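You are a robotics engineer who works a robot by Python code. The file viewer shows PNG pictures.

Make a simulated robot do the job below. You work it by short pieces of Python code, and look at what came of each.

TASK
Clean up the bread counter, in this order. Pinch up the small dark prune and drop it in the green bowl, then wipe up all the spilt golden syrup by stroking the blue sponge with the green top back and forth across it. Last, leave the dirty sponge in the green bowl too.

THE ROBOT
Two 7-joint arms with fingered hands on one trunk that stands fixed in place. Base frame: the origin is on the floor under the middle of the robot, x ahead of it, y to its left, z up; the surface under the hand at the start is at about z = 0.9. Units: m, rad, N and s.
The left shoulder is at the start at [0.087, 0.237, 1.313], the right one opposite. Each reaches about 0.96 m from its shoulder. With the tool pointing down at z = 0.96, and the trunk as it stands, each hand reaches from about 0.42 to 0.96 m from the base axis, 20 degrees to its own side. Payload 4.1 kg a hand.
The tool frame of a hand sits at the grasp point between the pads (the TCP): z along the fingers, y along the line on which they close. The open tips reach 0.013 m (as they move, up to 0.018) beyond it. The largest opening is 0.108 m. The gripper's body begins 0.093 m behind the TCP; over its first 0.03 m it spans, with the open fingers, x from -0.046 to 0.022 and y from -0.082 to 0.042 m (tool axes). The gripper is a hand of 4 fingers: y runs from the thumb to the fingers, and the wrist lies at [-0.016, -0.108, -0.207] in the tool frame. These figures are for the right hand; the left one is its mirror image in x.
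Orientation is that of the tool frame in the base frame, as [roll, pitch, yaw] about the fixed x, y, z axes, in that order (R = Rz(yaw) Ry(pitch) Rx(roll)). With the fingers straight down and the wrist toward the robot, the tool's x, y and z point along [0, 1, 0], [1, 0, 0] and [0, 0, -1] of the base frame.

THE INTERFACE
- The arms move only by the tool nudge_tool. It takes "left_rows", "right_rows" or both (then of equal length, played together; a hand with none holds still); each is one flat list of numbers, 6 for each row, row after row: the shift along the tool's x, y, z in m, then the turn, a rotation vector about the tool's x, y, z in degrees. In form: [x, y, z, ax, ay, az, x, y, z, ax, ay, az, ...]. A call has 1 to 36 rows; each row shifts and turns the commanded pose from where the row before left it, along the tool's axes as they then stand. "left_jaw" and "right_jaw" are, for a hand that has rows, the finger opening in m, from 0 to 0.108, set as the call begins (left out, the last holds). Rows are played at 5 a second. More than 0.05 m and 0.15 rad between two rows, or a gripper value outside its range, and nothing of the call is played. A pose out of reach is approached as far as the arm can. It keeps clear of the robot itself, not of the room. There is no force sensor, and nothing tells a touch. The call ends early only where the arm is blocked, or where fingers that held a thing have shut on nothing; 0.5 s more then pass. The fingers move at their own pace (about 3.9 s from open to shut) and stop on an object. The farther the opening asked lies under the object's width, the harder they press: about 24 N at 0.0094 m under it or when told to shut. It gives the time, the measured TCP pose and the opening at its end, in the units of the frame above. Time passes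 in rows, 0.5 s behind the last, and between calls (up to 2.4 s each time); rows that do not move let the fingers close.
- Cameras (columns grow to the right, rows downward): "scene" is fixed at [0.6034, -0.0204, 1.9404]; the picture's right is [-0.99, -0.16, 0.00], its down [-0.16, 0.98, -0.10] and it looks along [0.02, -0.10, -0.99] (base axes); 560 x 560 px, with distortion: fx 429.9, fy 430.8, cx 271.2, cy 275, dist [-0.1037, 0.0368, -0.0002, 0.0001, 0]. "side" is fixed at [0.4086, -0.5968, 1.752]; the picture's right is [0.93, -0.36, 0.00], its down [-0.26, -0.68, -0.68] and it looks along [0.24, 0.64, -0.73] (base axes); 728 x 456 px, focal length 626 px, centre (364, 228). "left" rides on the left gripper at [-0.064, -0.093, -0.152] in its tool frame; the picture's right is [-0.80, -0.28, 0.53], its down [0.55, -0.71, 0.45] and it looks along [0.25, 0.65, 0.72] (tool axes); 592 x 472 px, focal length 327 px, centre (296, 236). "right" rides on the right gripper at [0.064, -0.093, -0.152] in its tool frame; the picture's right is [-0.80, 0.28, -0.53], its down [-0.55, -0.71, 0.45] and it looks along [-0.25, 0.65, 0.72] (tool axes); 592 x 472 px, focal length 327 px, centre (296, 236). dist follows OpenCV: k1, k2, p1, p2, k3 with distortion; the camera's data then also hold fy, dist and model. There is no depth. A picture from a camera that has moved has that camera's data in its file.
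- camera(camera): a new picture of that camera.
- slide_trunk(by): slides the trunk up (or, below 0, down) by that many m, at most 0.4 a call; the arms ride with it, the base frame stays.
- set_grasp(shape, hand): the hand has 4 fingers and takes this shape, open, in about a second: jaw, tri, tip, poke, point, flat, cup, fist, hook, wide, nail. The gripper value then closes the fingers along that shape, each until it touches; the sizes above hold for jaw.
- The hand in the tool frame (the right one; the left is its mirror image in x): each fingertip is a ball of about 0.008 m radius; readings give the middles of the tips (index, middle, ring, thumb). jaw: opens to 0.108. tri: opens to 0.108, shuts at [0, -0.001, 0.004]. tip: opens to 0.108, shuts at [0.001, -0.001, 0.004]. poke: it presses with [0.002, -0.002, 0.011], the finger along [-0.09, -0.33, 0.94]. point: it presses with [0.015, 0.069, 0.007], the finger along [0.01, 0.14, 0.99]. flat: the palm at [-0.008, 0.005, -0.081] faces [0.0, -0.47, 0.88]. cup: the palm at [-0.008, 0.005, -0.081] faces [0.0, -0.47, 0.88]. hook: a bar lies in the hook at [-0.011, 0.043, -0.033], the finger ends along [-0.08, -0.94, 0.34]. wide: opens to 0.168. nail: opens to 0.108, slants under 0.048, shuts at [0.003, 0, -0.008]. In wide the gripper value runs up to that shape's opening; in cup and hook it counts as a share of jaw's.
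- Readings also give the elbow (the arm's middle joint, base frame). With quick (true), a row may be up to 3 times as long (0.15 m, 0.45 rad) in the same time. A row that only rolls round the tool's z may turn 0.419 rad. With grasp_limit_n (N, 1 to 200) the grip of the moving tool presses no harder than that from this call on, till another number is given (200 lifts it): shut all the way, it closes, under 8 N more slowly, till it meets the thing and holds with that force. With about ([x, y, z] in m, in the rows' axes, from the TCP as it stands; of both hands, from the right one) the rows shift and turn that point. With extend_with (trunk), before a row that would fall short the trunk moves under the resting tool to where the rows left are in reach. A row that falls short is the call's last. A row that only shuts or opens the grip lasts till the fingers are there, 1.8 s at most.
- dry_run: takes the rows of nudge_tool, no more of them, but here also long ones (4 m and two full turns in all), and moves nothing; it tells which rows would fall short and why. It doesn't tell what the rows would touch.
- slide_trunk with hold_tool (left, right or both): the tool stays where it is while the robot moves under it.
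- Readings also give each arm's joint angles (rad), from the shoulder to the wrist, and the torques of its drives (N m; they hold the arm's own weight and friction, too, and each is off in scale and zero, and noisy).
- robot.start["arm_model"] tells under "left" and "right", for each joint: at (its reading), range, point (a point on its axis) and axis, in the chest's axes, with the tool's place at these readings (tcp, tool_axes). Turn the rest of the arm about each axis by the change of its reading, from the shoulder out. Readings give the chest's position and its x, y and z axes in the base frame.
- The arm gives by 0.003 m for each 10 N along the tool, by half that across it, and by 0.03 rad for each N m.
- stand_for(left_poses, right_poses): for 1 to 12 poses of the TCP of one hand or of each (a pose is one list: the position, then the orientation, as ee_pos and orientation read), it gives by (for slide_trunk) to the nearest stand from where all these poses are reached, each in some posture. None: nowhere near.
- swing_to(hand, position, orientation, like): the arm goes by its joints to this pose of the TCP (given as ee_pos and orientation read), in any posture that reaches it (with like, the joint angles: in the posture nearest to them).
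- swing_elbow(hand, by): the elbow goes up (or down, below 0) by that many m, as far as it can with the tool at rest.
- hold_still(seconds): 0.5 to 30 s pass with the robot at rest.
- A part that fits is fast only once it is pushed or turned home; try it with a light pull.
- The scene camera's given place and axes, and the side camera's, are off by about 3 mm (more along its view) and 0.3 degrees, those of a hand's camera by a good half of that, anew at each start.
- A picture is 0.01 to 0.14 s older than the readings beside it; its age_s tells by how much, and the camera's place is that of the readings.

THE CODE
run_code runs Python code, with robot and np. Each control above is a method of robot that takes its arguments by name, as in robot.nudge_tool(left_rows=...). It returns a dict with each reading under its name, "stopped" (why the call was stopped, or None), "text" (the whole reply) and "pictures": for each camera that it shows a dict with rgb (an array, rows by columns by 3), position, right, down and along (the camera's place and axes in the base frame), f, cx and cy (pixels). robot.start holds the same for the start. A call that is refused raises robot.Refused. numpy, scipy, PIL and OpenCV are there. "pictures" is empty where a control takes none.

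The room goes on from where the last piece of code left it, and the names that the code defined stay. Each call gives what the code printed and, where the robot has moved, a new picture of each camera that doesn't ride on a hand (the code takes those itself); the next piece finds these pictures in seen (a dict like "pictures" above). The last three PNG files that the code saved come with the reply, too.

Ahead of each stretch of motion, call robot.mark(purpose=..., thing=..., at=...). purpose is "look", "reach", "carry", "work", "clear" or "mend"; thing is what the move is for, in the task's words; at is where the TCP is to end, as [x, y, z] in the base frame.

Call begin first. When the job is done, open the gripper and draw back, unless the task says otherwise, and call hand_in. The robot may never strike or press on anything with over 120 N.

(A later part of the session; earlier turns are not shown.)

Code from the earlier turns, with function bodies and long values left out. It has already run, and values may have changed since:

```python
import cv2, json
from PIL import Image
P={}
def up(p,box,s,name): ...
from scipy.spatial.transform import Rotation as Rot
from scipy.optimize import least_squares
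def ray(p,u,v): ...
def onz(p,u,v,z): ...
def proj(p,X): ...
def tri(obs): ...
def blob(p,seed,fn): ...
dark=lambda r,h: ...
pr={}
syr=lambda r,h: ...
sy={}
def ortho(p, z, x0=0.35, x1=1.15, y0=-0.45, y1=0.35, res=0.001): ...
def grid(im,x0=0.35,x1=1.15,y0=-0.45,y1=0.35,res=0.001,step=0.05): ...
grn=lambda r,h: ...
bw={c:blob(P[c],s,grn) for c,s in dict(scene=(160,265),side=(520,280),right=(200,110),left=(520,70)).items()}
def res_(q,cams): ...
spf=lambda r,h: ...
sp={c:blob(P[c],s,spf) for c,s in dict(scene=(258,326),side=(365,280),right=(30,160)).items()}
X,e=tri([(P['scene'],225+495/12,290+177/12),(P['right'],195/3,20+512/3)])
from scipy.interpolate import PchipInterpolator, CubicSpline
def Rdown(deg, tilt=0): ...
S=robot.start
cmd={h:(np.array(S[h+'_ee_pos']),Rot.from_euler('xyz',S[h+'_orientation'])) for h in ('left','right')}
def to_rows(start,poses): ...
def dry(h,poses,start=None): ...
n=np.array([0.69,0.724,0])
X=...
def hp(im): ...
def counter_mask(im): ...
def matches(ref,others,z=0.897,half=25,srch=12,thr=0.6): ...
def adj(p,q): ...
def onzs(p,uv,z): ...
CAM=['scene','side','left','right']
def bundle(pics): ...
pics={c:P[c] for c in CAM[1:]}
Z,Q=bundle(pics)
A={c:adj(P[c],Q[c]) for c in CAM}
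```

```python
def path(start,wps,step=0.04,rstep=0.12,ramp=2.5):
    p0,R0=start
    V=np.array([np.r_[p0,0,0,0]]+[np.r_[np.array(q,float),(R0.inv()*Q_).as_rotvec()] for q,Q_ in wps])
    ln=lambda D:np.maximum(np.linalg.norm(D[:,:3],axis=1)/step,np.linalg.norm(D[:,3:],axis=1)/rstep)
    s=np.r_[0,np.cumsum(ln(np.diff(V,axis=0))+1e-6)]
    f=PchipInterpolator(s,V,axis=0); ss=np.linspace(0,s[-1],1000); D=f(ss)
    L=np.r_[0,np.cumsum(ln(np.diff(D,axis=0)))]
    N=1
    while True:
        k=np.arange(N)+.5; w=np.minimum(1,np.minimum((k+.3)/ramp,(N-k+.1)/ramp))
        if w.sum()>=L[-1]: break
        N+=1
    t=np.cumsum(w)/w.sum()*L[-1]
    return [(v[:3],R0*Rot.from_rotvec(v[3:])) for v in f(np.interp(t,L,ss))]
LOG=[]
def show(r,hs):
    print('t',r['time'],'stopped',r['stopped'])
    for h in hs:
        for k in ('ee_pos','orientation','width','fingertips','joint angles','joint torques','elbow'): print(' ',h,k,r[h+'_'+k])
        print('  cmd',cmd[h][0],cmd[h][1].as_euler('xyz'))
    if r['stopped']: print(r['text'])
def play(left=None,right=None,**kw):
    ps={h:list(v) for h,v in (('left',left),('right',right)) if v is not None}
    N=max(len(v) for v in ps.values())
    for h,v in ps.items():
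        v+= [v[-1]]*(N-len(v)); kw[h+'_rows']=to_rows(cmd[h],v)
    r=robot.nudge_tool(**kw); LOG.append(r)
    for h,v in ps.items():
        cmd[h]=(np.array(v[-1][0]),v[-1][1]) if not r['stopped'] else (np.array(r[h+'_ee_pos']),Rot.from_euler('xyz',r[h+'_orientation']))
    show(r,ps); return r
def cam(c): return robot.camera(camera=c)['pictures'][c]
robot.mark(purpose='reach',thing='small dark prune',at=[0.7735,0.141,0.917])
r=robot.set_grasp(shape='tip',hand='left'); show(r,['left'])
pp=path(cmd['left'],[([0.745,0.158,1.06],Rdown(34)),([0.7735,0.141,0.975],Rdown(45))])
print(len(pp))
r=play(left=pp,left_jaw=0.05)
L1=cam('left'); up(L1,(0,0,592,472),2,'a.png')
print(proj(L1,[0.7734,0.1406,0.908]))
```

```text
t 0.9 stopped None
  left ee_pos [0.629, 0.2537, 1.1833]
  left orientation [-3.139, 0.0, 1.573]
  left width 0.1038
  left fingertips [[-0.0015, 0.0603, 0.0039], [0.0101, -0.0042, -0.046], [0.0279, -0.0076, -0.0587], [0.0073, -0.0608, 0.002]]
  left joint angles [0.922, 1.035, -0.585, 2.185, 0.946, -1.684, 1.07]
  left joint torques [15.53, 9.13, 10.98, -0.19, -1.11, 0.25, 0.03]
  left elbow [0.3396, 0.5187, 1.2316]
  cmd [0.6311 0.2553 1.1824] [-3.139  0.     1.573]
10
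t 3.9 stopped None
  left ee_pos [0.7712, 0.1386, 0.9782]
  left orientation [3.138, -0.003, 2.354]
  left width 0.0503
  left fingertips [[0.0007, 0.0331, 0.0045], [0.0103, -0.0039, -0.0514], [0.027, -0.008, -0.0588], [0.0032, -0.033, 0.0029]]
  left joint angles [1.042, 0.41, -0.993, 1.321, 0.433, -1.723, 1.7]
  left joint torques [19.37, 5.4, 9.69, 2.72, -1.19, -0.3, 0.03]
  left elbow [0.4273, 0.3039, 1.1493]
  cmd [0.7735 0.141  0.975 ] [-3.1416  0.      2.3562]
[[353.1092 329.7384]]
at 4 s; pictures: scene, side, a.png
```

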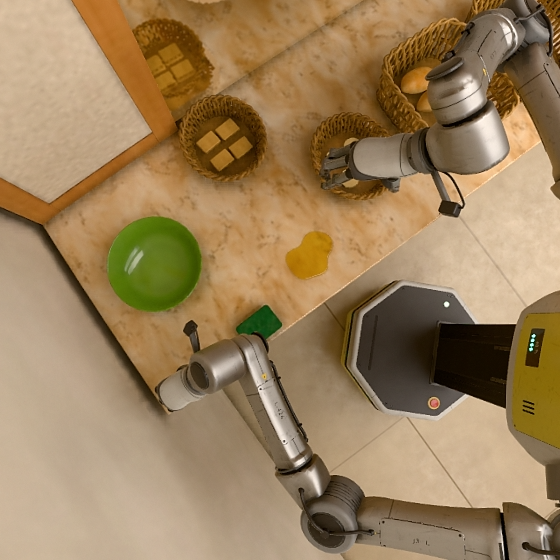

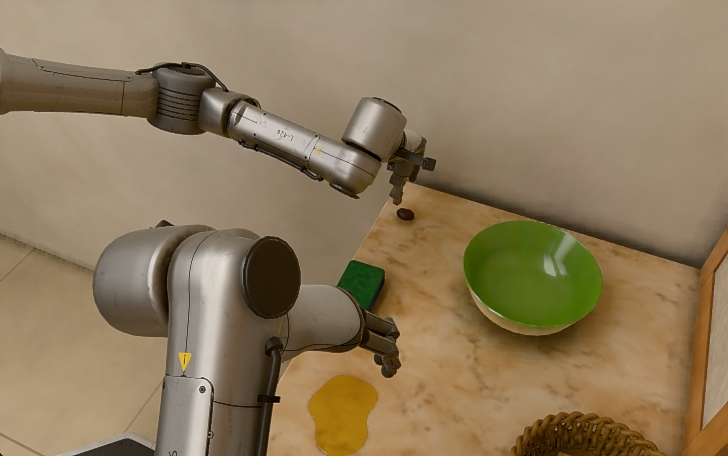

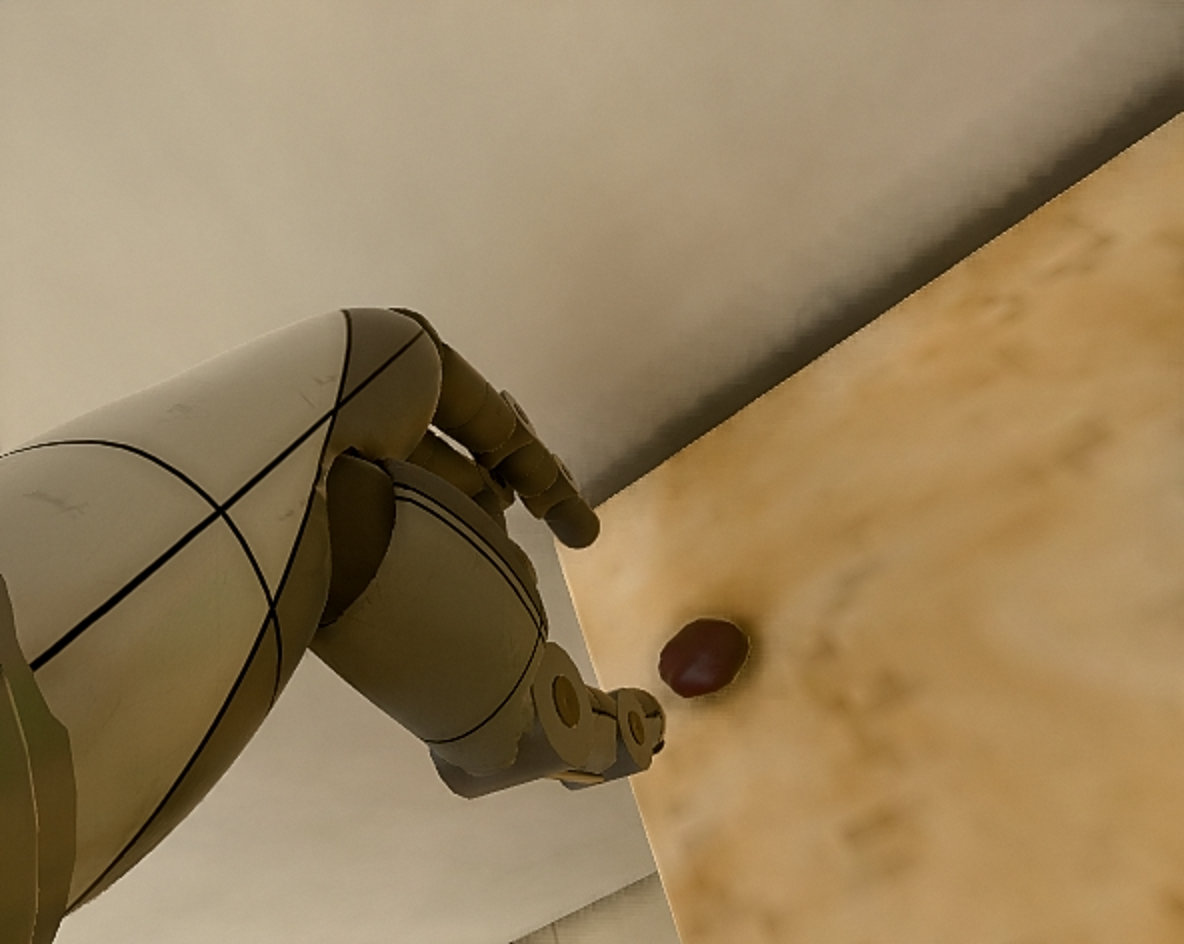

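```python
r=robot.camera(camera='left'); print(r['text']); L1=r['pictures']['left']
pm=lambda r,h:((h[...,0]<12)|(h[...,0]>150))&(h[...,2]<130)
b1=blob(L1,(352,325),pm); print(b1[2])
pics['left_1']=L1
Z,Q=bundle(pics);print(Q)
A={c:adj(P[c],Q[c]) for c in CAM}
obs=[(A[c],pr[c][2][0]+.5,pr[c][2][1]+.5) for c in ['scene','side','left']]+[(adj(L1,Q['left']),b1[2][0]+.5,b1[2][1]+.5)]
print(tri(obs))
print('raw',tri([(P[c],pr[c][2][0]+.5,pr[c][2][1]+.5) for c in ['scene','side','left']]+[(L1,b1[2][0]+.5,b1[2][1]+.5)]))
views=[(A[c],pr[c][1]) for c in ['scene','side','left']]+[(adj(L1,Q['left']),b1[1]),(A['right'],pr['right'][1][pr['right'][1][:,0]>1])]
def ef(x):
    out=[];Rz=Rot.from_euler('z',x[6]).inv()
    for p,C in views:
        c=C.mean(0)
        for uv in C[::2]:
            uv=uv+.5+.4*(uv-c)/np.linalg.norm(uv-c)
            o,d=ray(p,*uv);o=Rz.apply(o-x[:3])/x[3:6];d=Rz.apply(d)/x[3:6];d/=np.linalg.norm(d)
            out.append(np.linalg.norm(o-d*(o@d))-1)
    return out
s=least_squares(ef,[0.7734,0.1406,0.908,0.017,0.012,0.01,-0.8],x_scale=[.001]*6+[.1]);print(s.x,np.degrees(s.x[6]),np.std(s.fun))
rr=LOG[-1]
T=np.array(rr['left_ee_pos'])+Rot.from_euler('xyz',rr['left_orientation']).apply(rr['left_fingertips'])
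im=cv2.resize(L1['rgb'],None,fx=4,fy=4,interpolation=cv2.INTER_CUBIC)
for pz,col in ((L1,(255,0,0)),(adj(L1,Q['left']),(0,255,0))):
  for X in T[[0,3]]:
    u,v=proj(pz,X)[0]*4; cv2.circle(im,(int(u),int(v)),int(4*327*0.008/((X-pz['position'])@pz['along'])),col,1)
Image.fromarray(im[800:1700,900:1700]).save('a.png')
```

```text
taken
(np.float64(347.3413533834586), np.float64(332.2075187969925))
{'side': 133, 'left': 32, 'right': 172, 'left_1': 16}
z 0.9010302932252062 +- 0.0016259859330744336 rms 1.1007654488095133
{'scene': array([ 0.0009, -0.0005,  0.0064,  0.0027,  0.0033,  0.0019]), 'side': array([-0.0004,  0.0004,  0.0014, -0.002 ,  0.    , -0.0001]), 'left': array([-0.0001,  0.0004, -0.0066, -0.    ,  0.0006,  0.0021]), 'right': array([ 0.0006, -0.0007,  0.0045,  0.0011, -0.0023,  0.0009])}
(array([0.7709, 0.1399, 0.9095]), [0.0011, 0.0021, 0.0005, 0.003])
raw (array([0.7736, 0.1433, 0.9093]), [0.0038, 0.0018, 0.0015, 0.0035])
[ 0.7713  0.14    0.9061  0.0174  0.0106  0.0155 -0.863 ] -49.44722966199027 0.20062568138980147
at 4 s; pictures: a.png
```

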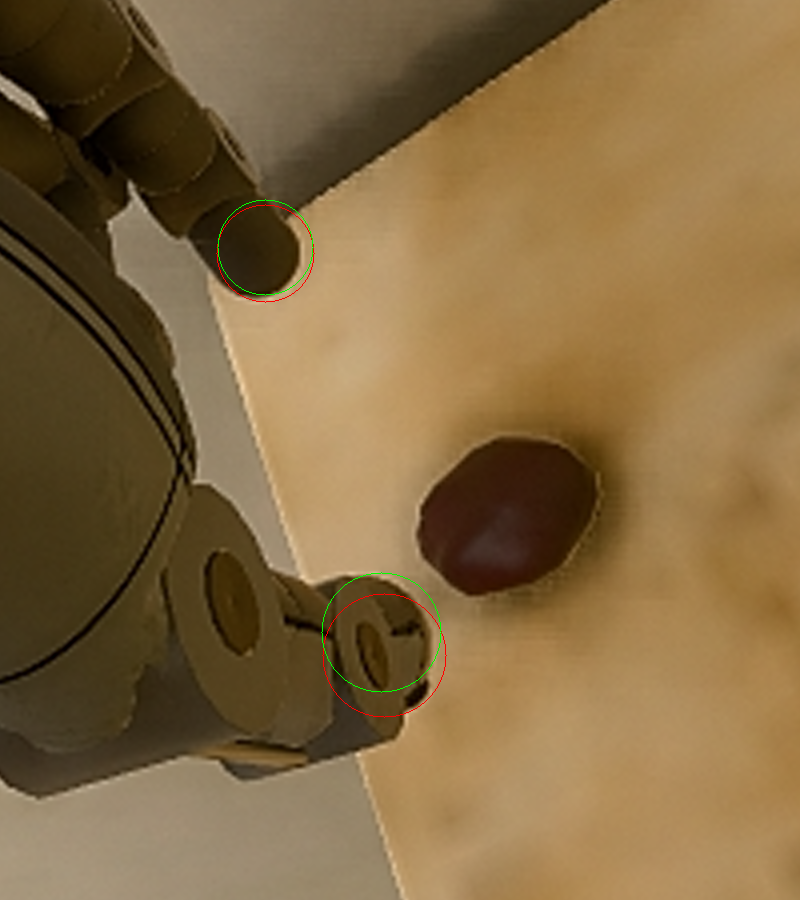

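```python
C1=np.array([(419,520),(424,503),(445,478),(470,453),(500,439),(525,437),(560,442),(582,457),(597,482),(595,510),(582,535),(560,566),(530,582),(500,591),(472,595),(450,584),(430,562),(420,542)],float)
C1=(C1+[900,800])/4-.5
views[3]=(adj(L1,Q['left']),np.repeat(C1,4,0))
allv=views; views=allv[:4]
s=least_squares(ef,[0.7734,0.1406,0.908,0.017,0.012,0.01,-0.8],x_scale=[.001]*6+[.1]);print(s.x,np.degrees(s.x[6]),np.std(s.fun))
obs[3]=(obs[3][0],352,328.9);print(tri(obs))
print('raw',tri([(P[c],pr[c][2][0]+.5,pr[c][2][1]+.5) for c in ['scene','side','left']]+[(L1,352,328.9)]))
for z in (.904,.907,.91): print(onz(L1,352,328.9,z),onz(obs[3][0],352,328.9,z))
Rm=Rot.from_euler('xyz',rr['left_orientation'])
print(L1['position'],Rm.inv().apply(L1['position']-rr['left_ee_pos']), Rot.from_euler('xyz',S['left_orientation']).inv().apply(P['left']['position']-S['left_ee_pos']))
print(rr['text'])
sd=seen['side']; im=cv2.resize(sd['rgb'],None,fx=8,fy=8,interpolation=cv2.INTER_CUBIC)
for pz,col in ((sd,(255,0,0)),(adj(sd,Q['side']),(0,255,0))):
  for X in T[[0,3]]:
    u,v=proj(pz,X)[0]*8; cv2.circle(im,(int(u),int(v)),int(8*626*0.008/((X-pz['position'])@pz['along'])),col,1)
Image.fromarray(im[140*8:235*8,360*8:455*8]).save('a.png')
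```

```text
[ 0.7724  0.1401  0.9076  0.0181  0.0129  0.0107 -0.8077] -46.27794524423635 0.04737127571922138
(array([0.7724, 0.14  , 0.9074]), [0.0005, 0.0006, 0.0003, 0.0005])
raw (array([0.7751, 0.1434, 0.9073]), [0.0034, 0.0005, 0.0018, 0.0017])
[0.7741 0.1437 0.904 ] [0.7722 0.1418 0.904 ]
[0.7738 0.1422 0.907 ] [0.7719 0.1402 0.907 ]
[0.7735 0.1406 0.91  ] [0.7716 0.1387 0.91  ]
[0.7513 0.0284 1.1301] [-0.0636 -0.0913 -0.1524] [-0.0655 -0.092  -0.1524]
time: 3.9
left_ee_pos: [0.7712, 0.1386, 0.9782]
left_orientation: [3.138, -0.003, 2.354]
left_width: 0.0503
left_shape: tip
left_fingertips: [[0.0007, 0.0331, 0.0045], [0.0103, -0.0039, -0.0514], [0.027, -0.008, -0.0588], [0.0032, -0.033, 0.0029]]
left_joint angles: [1.042, 0.41, -0.993, 1.321, 0.433, -1.723, 1.7]
left_joint torques: [19.37, 5.4, 9.69, 2.72, -1.19, -0.3, 0.03]
left_elbow: [0.4273, 0.3039, 1.1493]
right_ee_pos: [0.4828, -0.2804, 1.1998]
right_orientation: [-3.141, -0.002, 1.571]
right_width: 0.1078
right_shape: jaw
right_fingertips: [[0.0092, 0.0617, 0.0036], [-0.0105, 0.0625, 0.0037], [-0.0286, 0.0623, 0.0002], [-0.0074, -0.0605, 0.002]]
right_joint angles: [0.77, 1.279, -0.192, 2.262, -1.899, 1.726, -2.217]
right_joint torques: [16.5, 12.33, 5.6, -1.71, 0.16, -0.51, 0.08]
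right_elbow: [0.2606, -0.5782, 1.2744]
left joints allow a turn about the tool's z of: [2.443, -0.873]
trunk travel left (down, up): [-0.812, 0.128]
chest position: [0.0057, -0.0017, 1.3036]
chest axes: [[1.0, 0.0, -0.0043], [0.0, 1.0, 0.0013], [0.0043, -0.0013, 1.0]]
at 4 s; pictures: a.png
```

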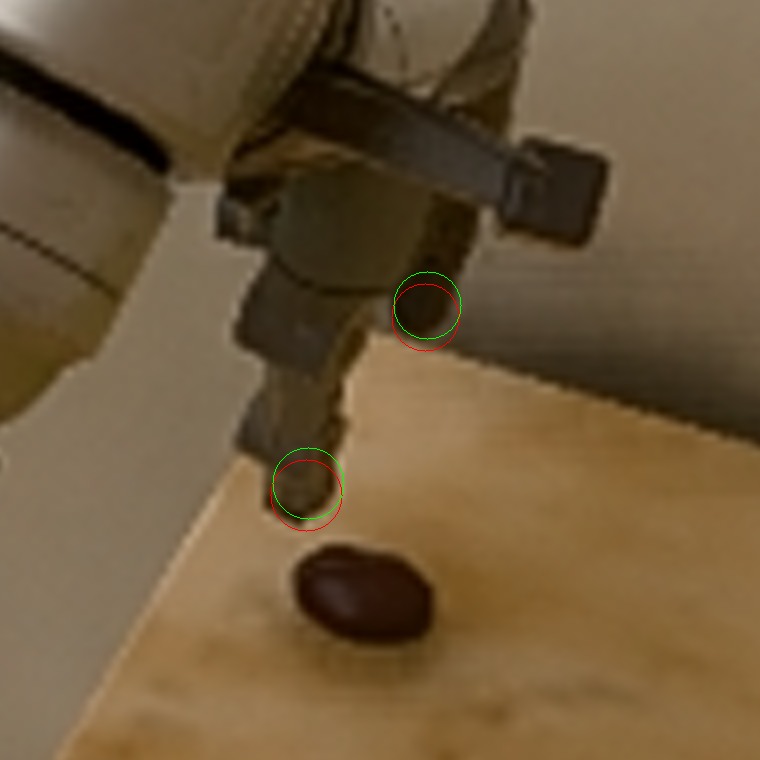

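```python
robot.mark(purpose='reach',thing='small dark prune',at=[0.7738,0.140,0.914])
r=play(left=path(cmd['left'],[([0.7755,0.1418,0.912],Rdown(45))],step=0.02),left_jaw=0.042)
L2=cam('left'); up(L2,(220,200,420,420),4,'a.png'); print(L2['position'])
up(cam('side'),(360,150,455,245),8,'b.png')
```

```text
t 5.4 stopped None
  left ee_pos [0.7734, 0.1409, 0.9143]
  left orientation [3.14, -0.005, 2.354]
  left width 0.0407
  left fingertips [[0.0007, 0.0281, 0.0037], [0.0103, -0.0039, -0.0514], [0.0265, -0.0076, -0.0598], [0.0025, -0.0292, 0.0034]]
  left joint angles [0.995, 0.37, -1.052, 1.201, 0.396, -1.59, 1.726]
  left joint torques [19.34, 5.55, 8.55, 2.91, -1.34, -0.22, -0.03]
  left elbow [0.4192, 0.2921, 1.1279]
  cmd [0.7755 0.1418 0.912 ] [-3.1416  0.      2.3562]
[0.7538 0.0299 1.0648]
at 5 s; pictures: scene, side, a.png, b.png
```

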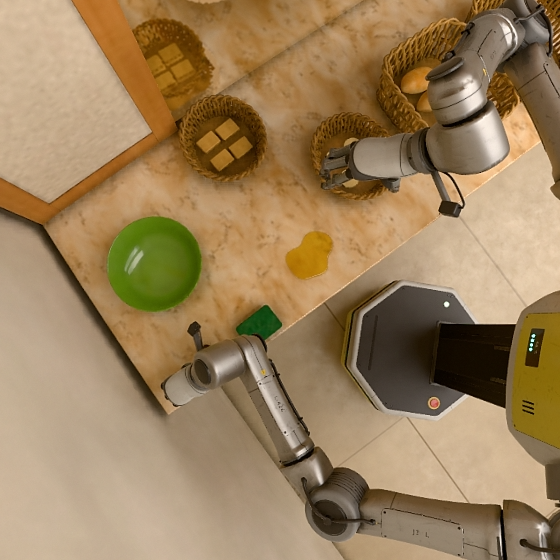

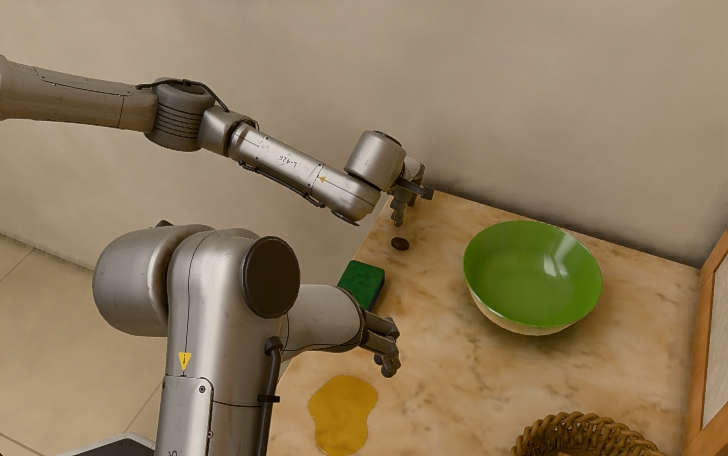

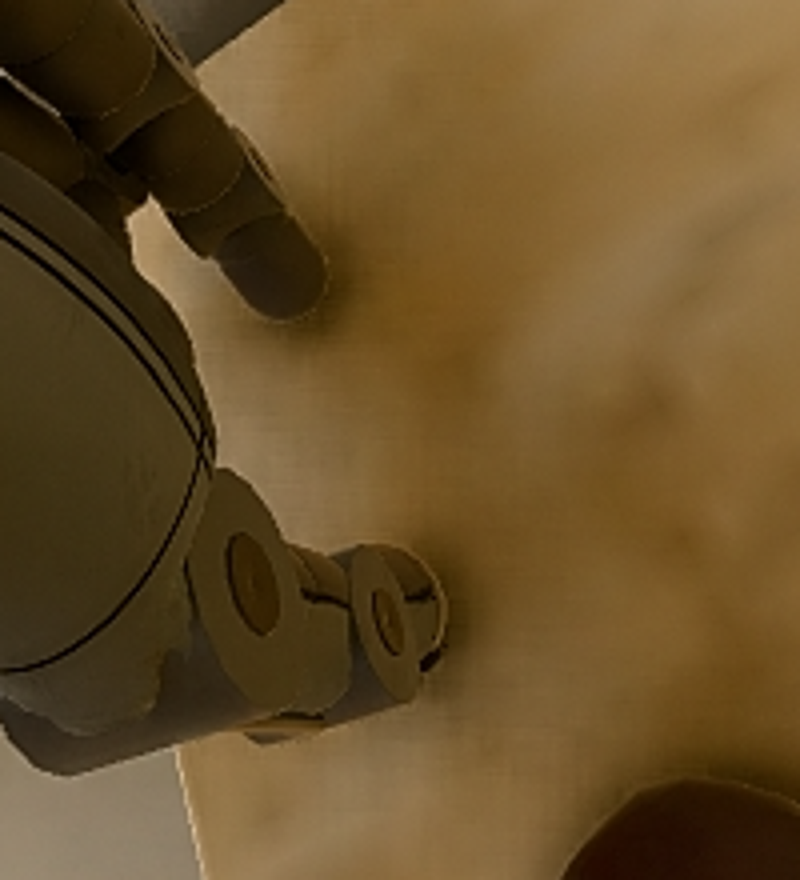

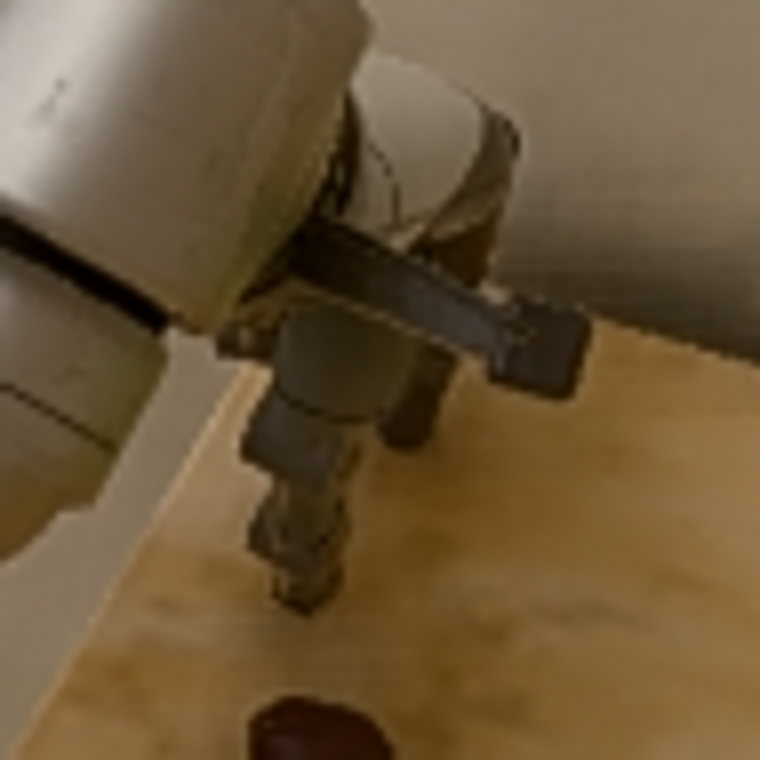

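```python
L2=cam('left'); S2=cam('side')
up(L2,(0,0,592,472),2,'a.png'); up(S2,(360,180,455,275),8,'b.png')
bs=blob(S2,(400,244),lambda r,h:(h[...,2]<95)); bl=blob(L2,(395,420),lambda r,h:((h[...,0]<12)|(h[...,0]>150))&(h[...,2]<110))
print(bs[2],bs[0].sum(),bl[2],bl[0].sum())
print(tri([(adj(S2,Q['side']),bs[2][0]+.5,bs[2][1]+.5),(adj(L2,Q['left']),bl[2][0]+.5,bl[2][1]+.5)]))
for p,b in ((adj(S2,Q['side']),bs),(adj(L2,Q['left']),bl),(L2,bl)):
    print(onz(p,b[2][0]+.5,b[2][1]+.5,0.908))
views=[(adj(S2,Q['side']),bs[1]),(adj(L2,Q['left']),bl[1])]
s=least_squares(lambda x:ef(np.r_[x[:3],0.0175,0.0125,0.010,x[3]]),[0.74,0.08,0.908,-0.8],x_scale=[.001]*3+[.1]);print(s.x,np.degrees(s.x[3]),np.std(s.fun))
print(blob(seen['side'],(400,244),lambda r,h:(h[...,2]<95))[2])
```

```text
(np.float64(400.149377593361), np.float64(244.38589211618256)) 241 (np.float64(387.31904983698183), np.float64(436.6939916162087)) 2147
(array([0.7311, 0.073 , 0.9118]), [0.0025, 0.0025])
[0.7338 0.0736 0.908 ]
[0.7288 0.0762 0.908 ]
[0.7319 0.0789 0.908 ]
[0.7313 0.0822 0.8982 0.5125] 29.363870728900007 0.2820519635984134
(np.float64(400.0504201680672), np.float64(244.34453781512605))
at 5 s; pictures: a.png, b.png
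```

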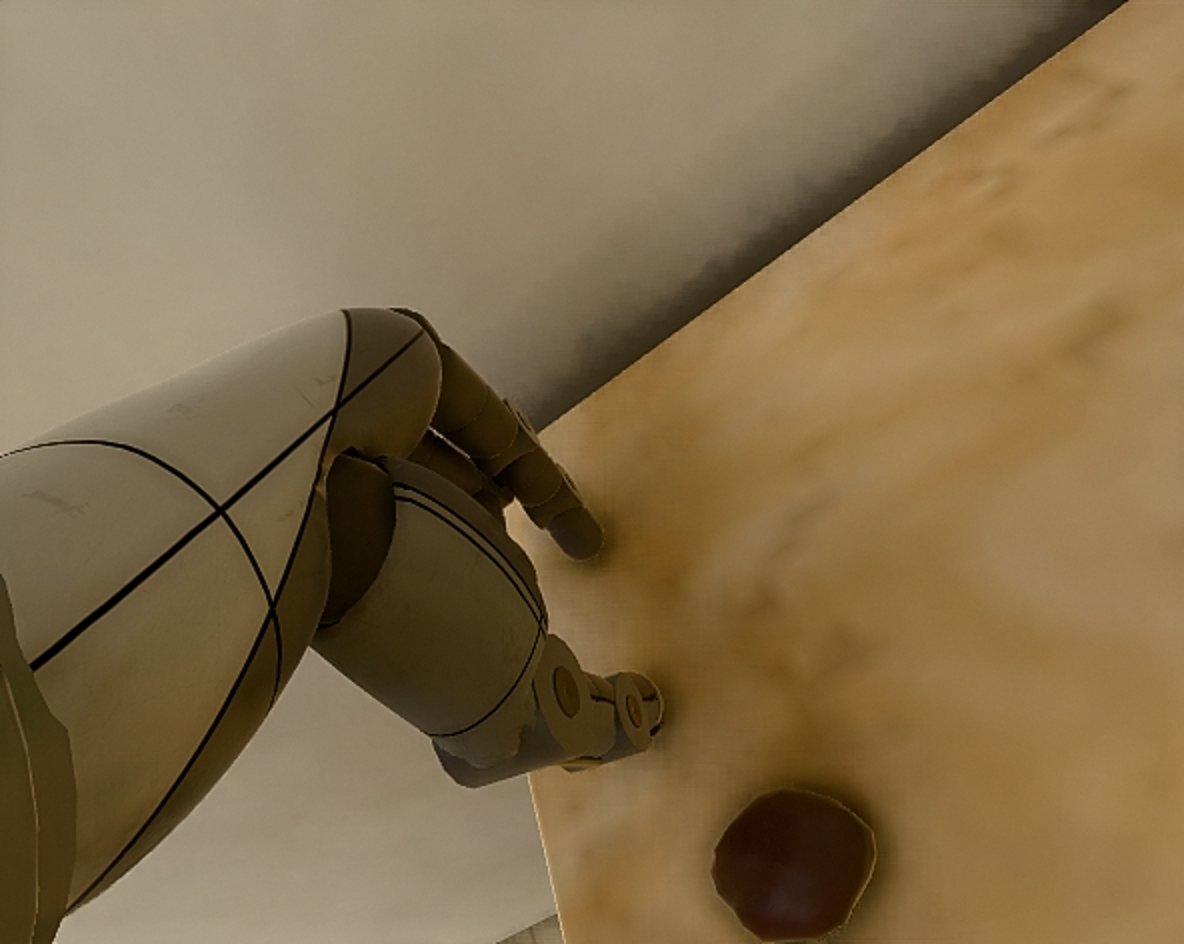

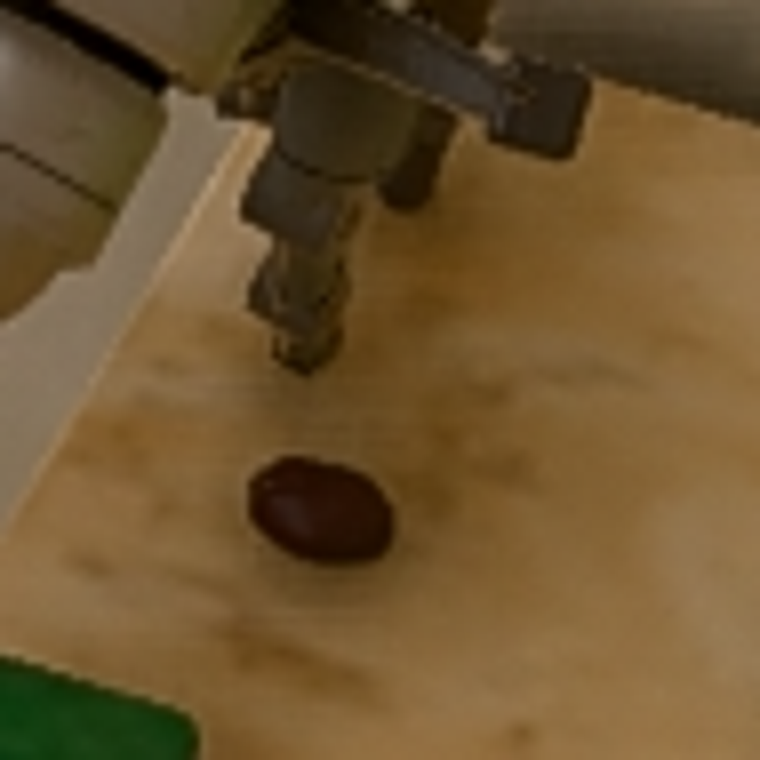

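```python
C2=np.array([(713,870),(716,850),(733,822),(752,801),(775,791),(800,790),(835,797),(868,825),(876,855),(870,885),(851,912),(835,930),(800,940),(770,941),(745,930),(722,897)],float)/2-.5
views=[(adj(S2,Q['side']),bs[1]),(adj(L2,Q['left']),np.repeat(C2,4,0))]
s=least_squares(lambda x:ef(np.r_[x[:3],x[4:],x[3]]),[0.733,0.074,0.908,-0.8,0.0175,0.0125,0.010],x_scale=[.001]*3+[.1]+[.001]*3);print(s.x,np.degrees(s.x[3]),np.std(s.fun))
print(onz(L2,397,432.5,0.908),onz(adj(L2,Q['left']),397,432.5,0.908))
pc=s.x[:2]+[0.0006,0.001]
assert np.linalg.norm(pc-[0.734,0.075])<0.004
tg=pc+[0.0008,-0.0008]; off=np.array([0.002,0.0012])
robot.mark(purpose='mend',thing='small dark prune',at=[float(tg[0]),float(tg[1]),0.914])
c=tg+off
pp=path(cmd['left'],[([0.772,0.136,0.944],Rdown(45)),([0.755,0.108,0.960],Rdown(45)),([c[0],c[1],0.945],Rdown(45)),([c[0],c[1],0.9115],Rdown(45))],step=0.016)
r=play(left=pp,left_jaw=0.046)
L3=cam('left'); up(L3,(220,200,420,420),4,'a.png'); print(L3['position'])
up(cam('side'),(360,180,455,275),8,'b.png')
```

```text
[ 0.733   0.0729  0.9095 -0.8009  0.018   0.0133  0.0142] -45.88922978294095 0.03795783778065314
[0.7352 0.0758 0.908 ] [0.7322 0.073  0.908 ]
t 8.1 stopped None
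  left ee_pos [0.7362, 0.0755, 0.9133]
  left orientation [3.138, -0.005, 2.354]
  left width 0.0456
  left fingertips [[0.0003, 0.0303, 0.0045], [0.0103, -0.0039, -0.0514], [0.0265, -0.0076, -0.0598], [0.0028, -0.0315, 0.0032]]
  left joint angles [0.99, 0.288, -1.086, 1.279, 0.374, -1.709, 1.826]
  left joint torques [17.93, 4.33, 8.54, 2.99, -1.4, -0.26, 0.14]
  left elbow [0.4141, 0.2633, 1.1139]
  cmd [0.7364 0.0743 0.9115] [-3.1416  0.      2.3562]
[ 0.7165 -0.0362  1.0646]
at 8 s; pictures: scene, side, a.png, b.png
```

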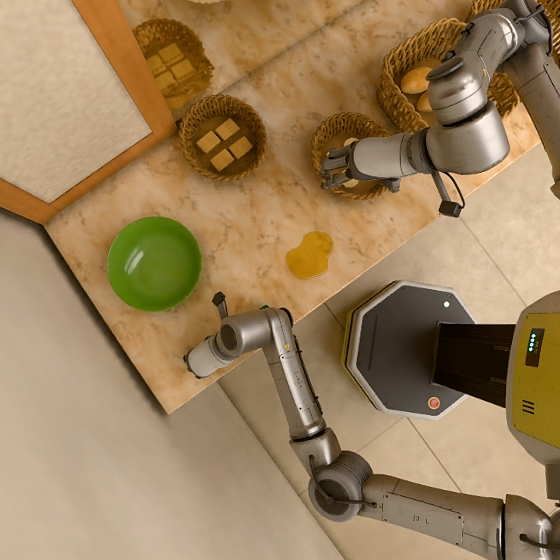

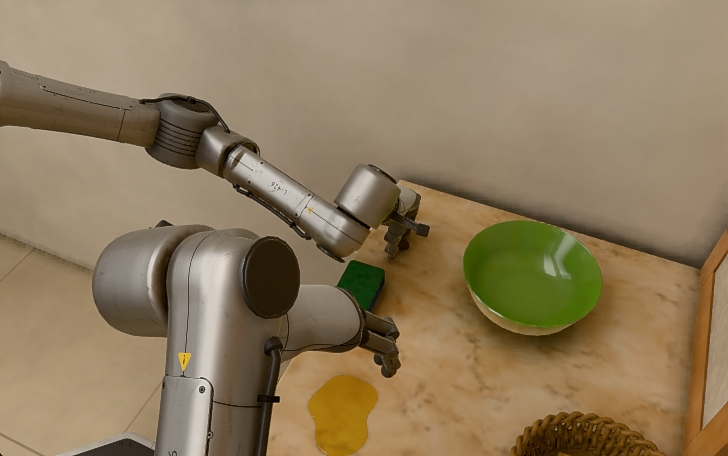

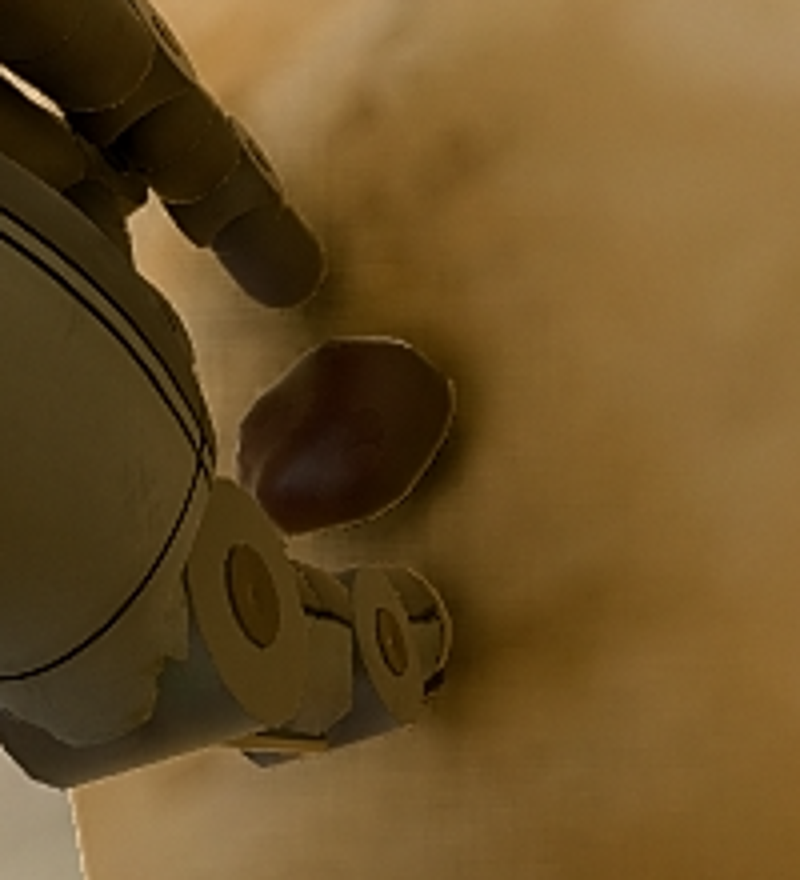

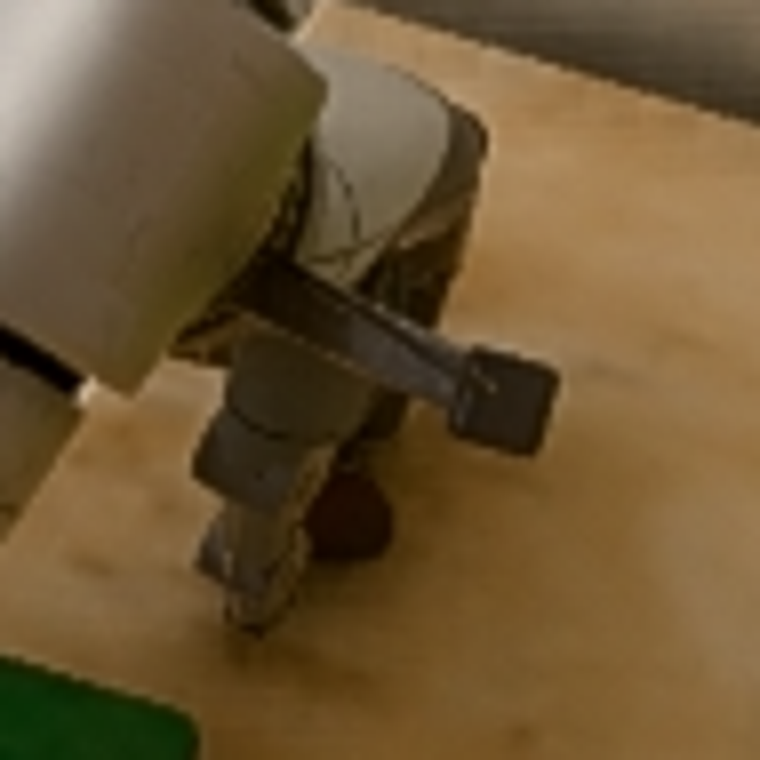

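```python
robot.mark(purpose='reach',thing='small dark prune',at=[0.735,0.074,0.914])
r=play(left=[cmd['left']],left_jaw=0.0,grasp_limit_n=6)
L4=cam('left'); up(L4,(220,200,420,420),4,'a.png')
print(bw['scene'][2])
_P=P; P=A; s=least_squares(res_,[0.88,-0.1,0.96,0.1],args=(CAM,),loss='cauchy',f_scale=0.001); P=_P; print('bowl',s.x)
p0=cmd['left'][0]
carry=path(cmd['left'],[(p0+[0,0,0.045],Rdown(44)),([0.78,0.015,1.02],Rdown(18,8)),([0.845,-0.06,1.005],Rdown(-10,16)),([0.868,-0.08,0.945],Rdown(-20,18))],step=0.03,rstep=0.11)
print(len(carry)); dry('left',carry)
```

```text
t 10.0 stopped None
  left ee_pos [0.7344, 0.0743, 0.9138]
  left orientation [3.138, -0.003, 2.354]
  left width 0.0226
  left fingertips [[-0.0008, 0.0164, 0.0037], [0.0103, -0.003, -0.0577], [0.0271, -0.0065, -0.0646], [0.0015, -0.021, 0.0033]]
  left joint angles [0.988, 0.288, -1.086, 1.283, 0.372, -1.71, 1.826]
  left joint torques [18.27, 3.41, 9.09, 3.0, -1.2, -0.36, -0.05]
  left elbow [0.4184, 0.265, 1.1144]
  cmd [0.7364 0.0743 0.9115] [-3.1416  0.      2.3562]
(np.float64(153.98904070594932), np.float64(263.8381725021349))
bowl [ 0.8821 -0.1025  0.9744  0.108 ]
16
left every row is in reach
left fingertips at the last pose, as now bent (base frame): [[0.881, -0.087, 0.948], [0.85, -0.064, 1.001], [0.85, -0.046, 1.007], [0.849, -0.073, 0.938]]
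at 10 s; pictures: scene, side, a.png
```

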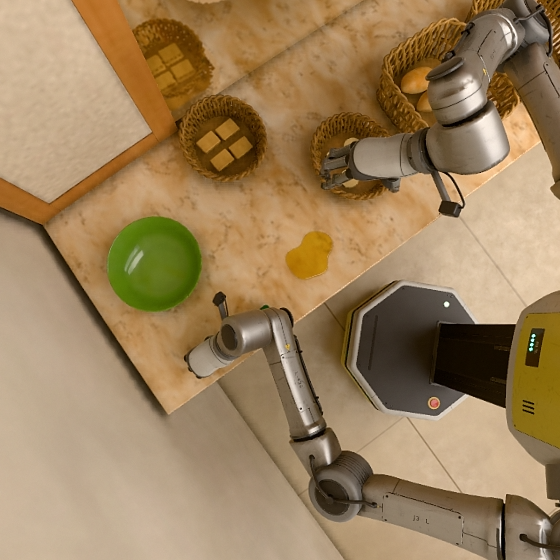

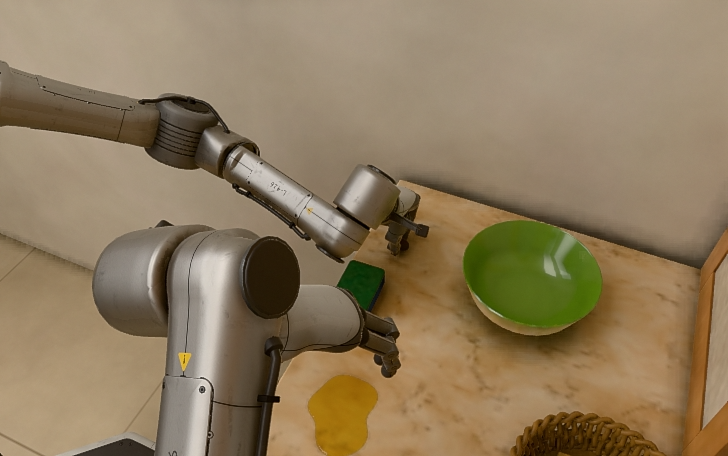

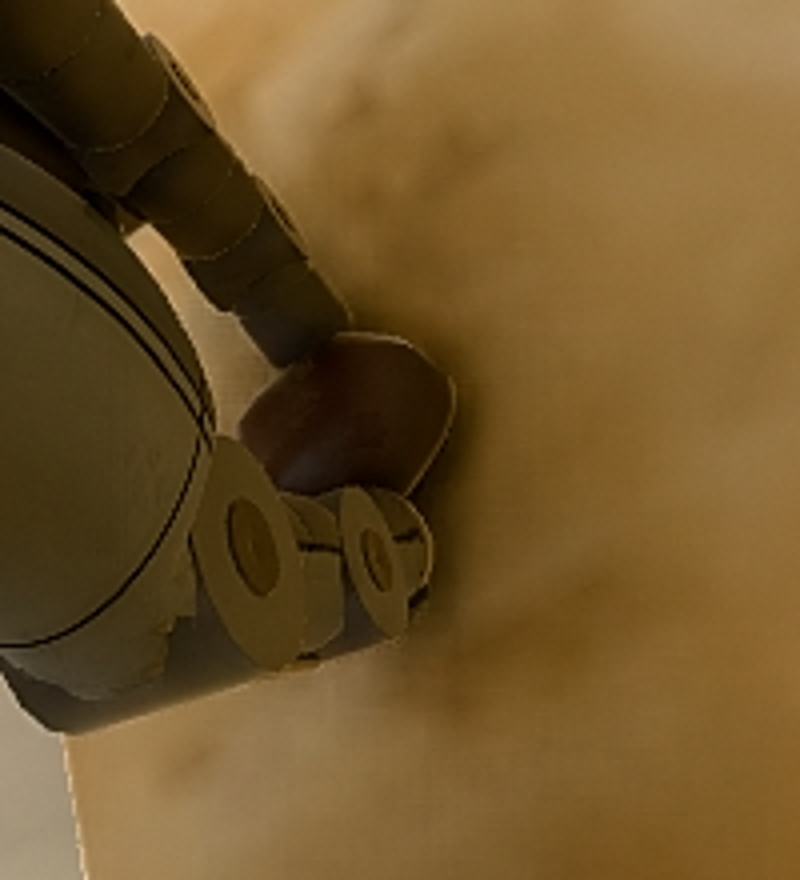

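```python
carry=path(cmd['left'],[(p0+[0,0,0.045],Rdown(44)),([0.775,0.02,1.02],Rdown(18,8)),([0.85,-0.064,1.01],Rdown(-10,16)),([0.873,-0.084,0.948],Rdown(-20,18))],step=0.03,rstep=0.11)
t=robot.dry_run(left_rows=to_rows(cmd['left'],carry))['text'];print(t)
assert 'every row' in t
robot.mark(purpose='carry',thing='small dark prune',at=[0.872,-0.085,0.95])
r=play(left=carry)
L5=cam('left'); up(L5,(0,0,592,472),2,'a.png')
```

```text
every row is in reach
left fingertips at the last pose, as now bent (base frame): [[0.886, -0.092, 0.952], [0.855, -0.069, 1.004], [0.855, -0.05, 1.01], [0.854, -0.078, 0.941]]
t 14.5 stopped None
  left ee_pos [0.8715, -0.0843, 0.9493]
  left orientation [2.825, 0.002, 1.222]
  left width 0.0225
  left fingertips [[-0.0013, 0.0164, 0.0047], [0.0083, -0.0015, -0.0642], [0.0266, -0.0044, -0.071], [0.0012, -0.0199, 0.0029]]
  left joint angles [1.192, 0.138, -1.278, 0.752, 0.431, -0.55, 1.042]
  left joint torques [20.76, 4.82, 6.86, 0.79, -0.66, 0.45, 0.09]
  left elbow [0.4391, 0.186, 1.1674]
  cmd [ 0.873 -0.084  0.948] [2.8274 0.     1.2217]
at 14 s; pictures: scene, side, a.png
```

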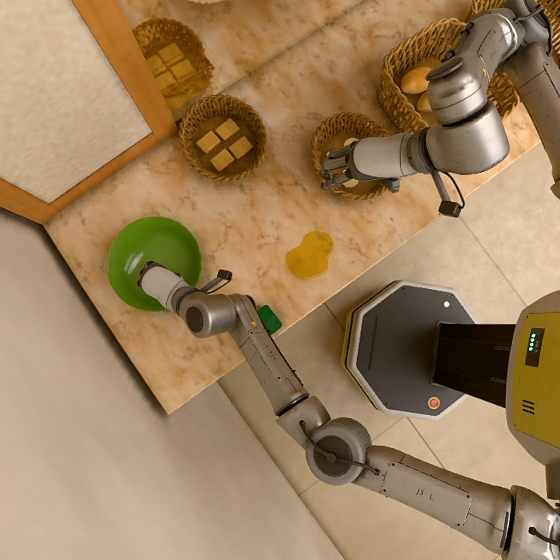

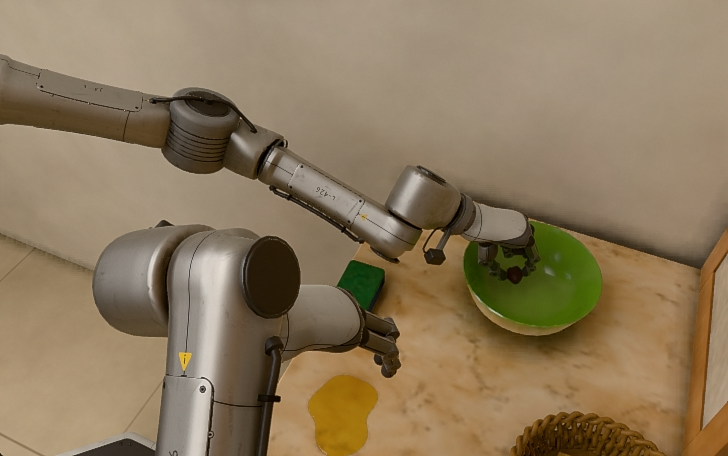

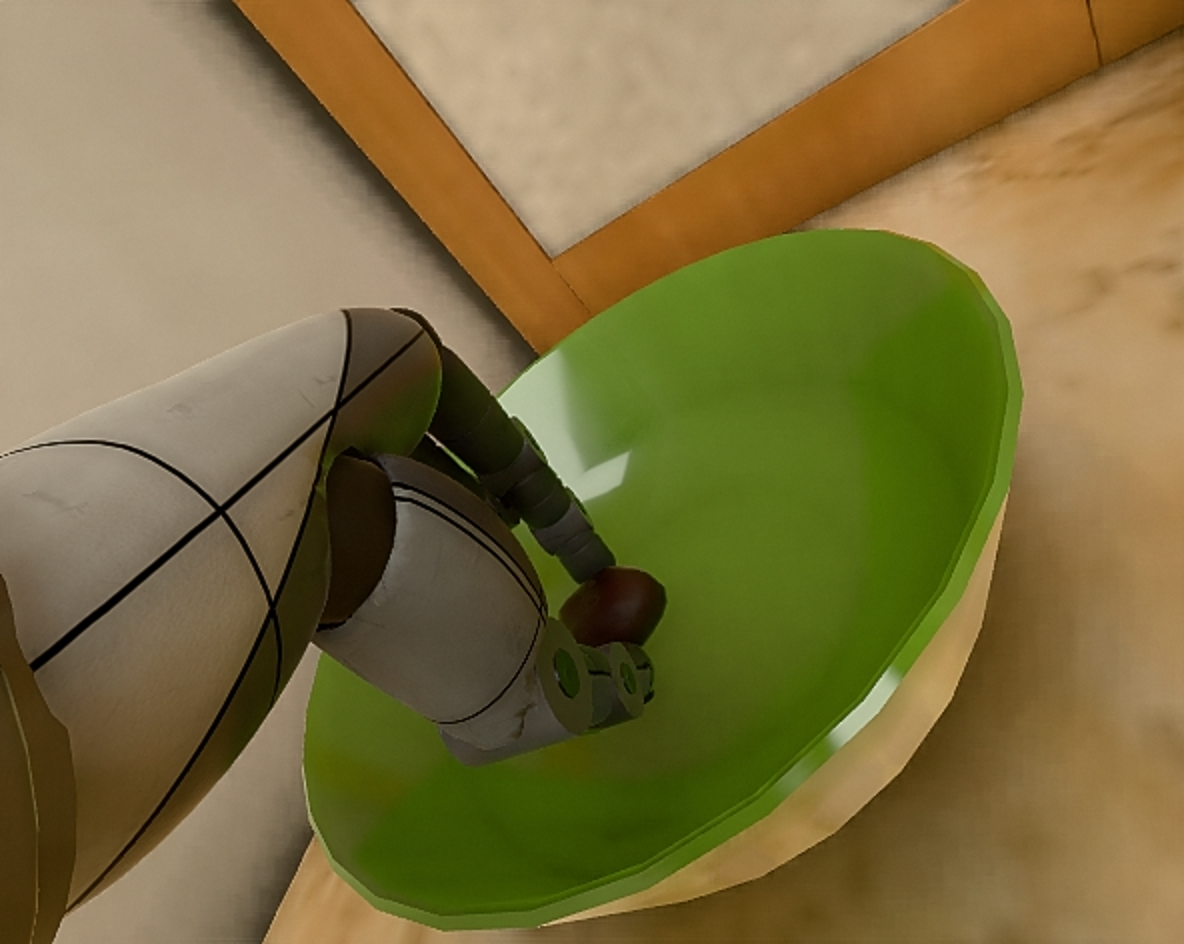

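```python
W=onzs(A['scene'],sp['scene'][1]+.5,0.93)[:,:2].astype(np.float32); rect=cv2.minAreaRect(W*1000); print(rect)
print(tri([(A['scene'],225+131/12,290+468/12),(A['side'],280+313/3,160+328/3),(A['right'],154/3,20+333/3)]))
sc=np.array(rect[0])/1000; hd=rect[2]-90
gx=sc+0.007*Rdown(hd).apply([1,0,0])[:2]
back=path(cmd['left'],[([0.845,-0.062,1.02],Rdown(-18,16)),([0.73,0.08,1.12],Rdown(-12,7)),([0.57,0.29,1.18],Rdown(-8))],step=0.047)
appr=path(cmd['right'],[([0.595,-0.06,1.09],Rdown(hd+9)),([gx[0],gx[1],0.985],Rdown(hd))],step=0.042)
appr=[cmd['right']]*8+appr
print(len(back),len(appr))
bk=back+[back[-1]]*(len(appr)-len(back))
t=robot.dry_run(left_rows=to_rows(cmd['left'],bk),right_rows=to_rows(cmd['right'],appr))['text'];print(t)
assert 'fall short' not in t
robot.mark(purpose='clear',thing='small dark prune',at=[0.57,0.29,1.18])
r=play(left=[cmd['left']],left_jaw=0.045)
r=play(left=back)
up(cam('scene'),(90,190,370,430),4,'a.png')
```

```text
((624.7435913085938, -0.5159759521484375), (90.84203338623047, 61.29499816894531), 46.6471061706543)
(array([0.677 , 0.0117, 0.9339]), [0.0007, 0.0007, 0.0013])
15 20
every row is in reach
left fingertips at the last pose, as now bent (base frame): [[0.585, 0.286, 1.178], [0.567, 0.299, 1.246], [0.568, 0.317, 1.253], [0.548, 0.293, 1.179]]
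right fingertips at the last pose, as now bent (base frame): [[0.678, -0.031, 0.982], [0.666, -0.045, 0.982], [0.653, -0.058, 0.986], [0.578, 0.041, 0.984]]
t 16.0 stopped None
  left ee_pos [0.8716, -0.0844, 0.9496]
  left orientation [2.825, -0.001, 1.222]
  left width 0.0437
  left fingertips [[-0.0003, 0.0294, 0.004], [0.0086, -0.0045, -0.0521], [0.0268, -0.0077, -0.0602], [0.0027, -0.0316, 0.0031]]
  left joint angles [1.192, 0.138, -1.278, 0.752, 0.433, -0.55, 1.042]
  left joint torques [19.66, 4.35, 6.91, 1.26, -0.88, 0.33, 0.09]
  left elbow [0.4391, 0.186, 1.1674]
  cmd [ 0.873 -0.084  0.948] [2.8274 0.     1.2217]
t 20.1 stopped None
  left ee_pos [0.5687, 0.2896, 1.1805]
  left orientation [3.139, -0.001, 1.427]
  left width 0.0448
  left fingertips [[-0.0003, 0.0294, 0.004], [0.0086, -0.0043, -0.0517], [0.0268, -0.007, -0.0598], [0.0027, -0.0316, 0.0031]]
  left joint angles [1.042, 1.487, -0.892, 2.379, 1.124, -1.23, 1.101]
  left joint torques [11.63, 9.42, 11.62, -1.63, -1.18, 0.14, 0.02]
  left elbow [0.2418, 0.5859, 1.3563]
  cmd [0.57 0.29 1.18] [-3.1416  0.      1.4312]
at 20 s; pictures: scene, side, a.png
```

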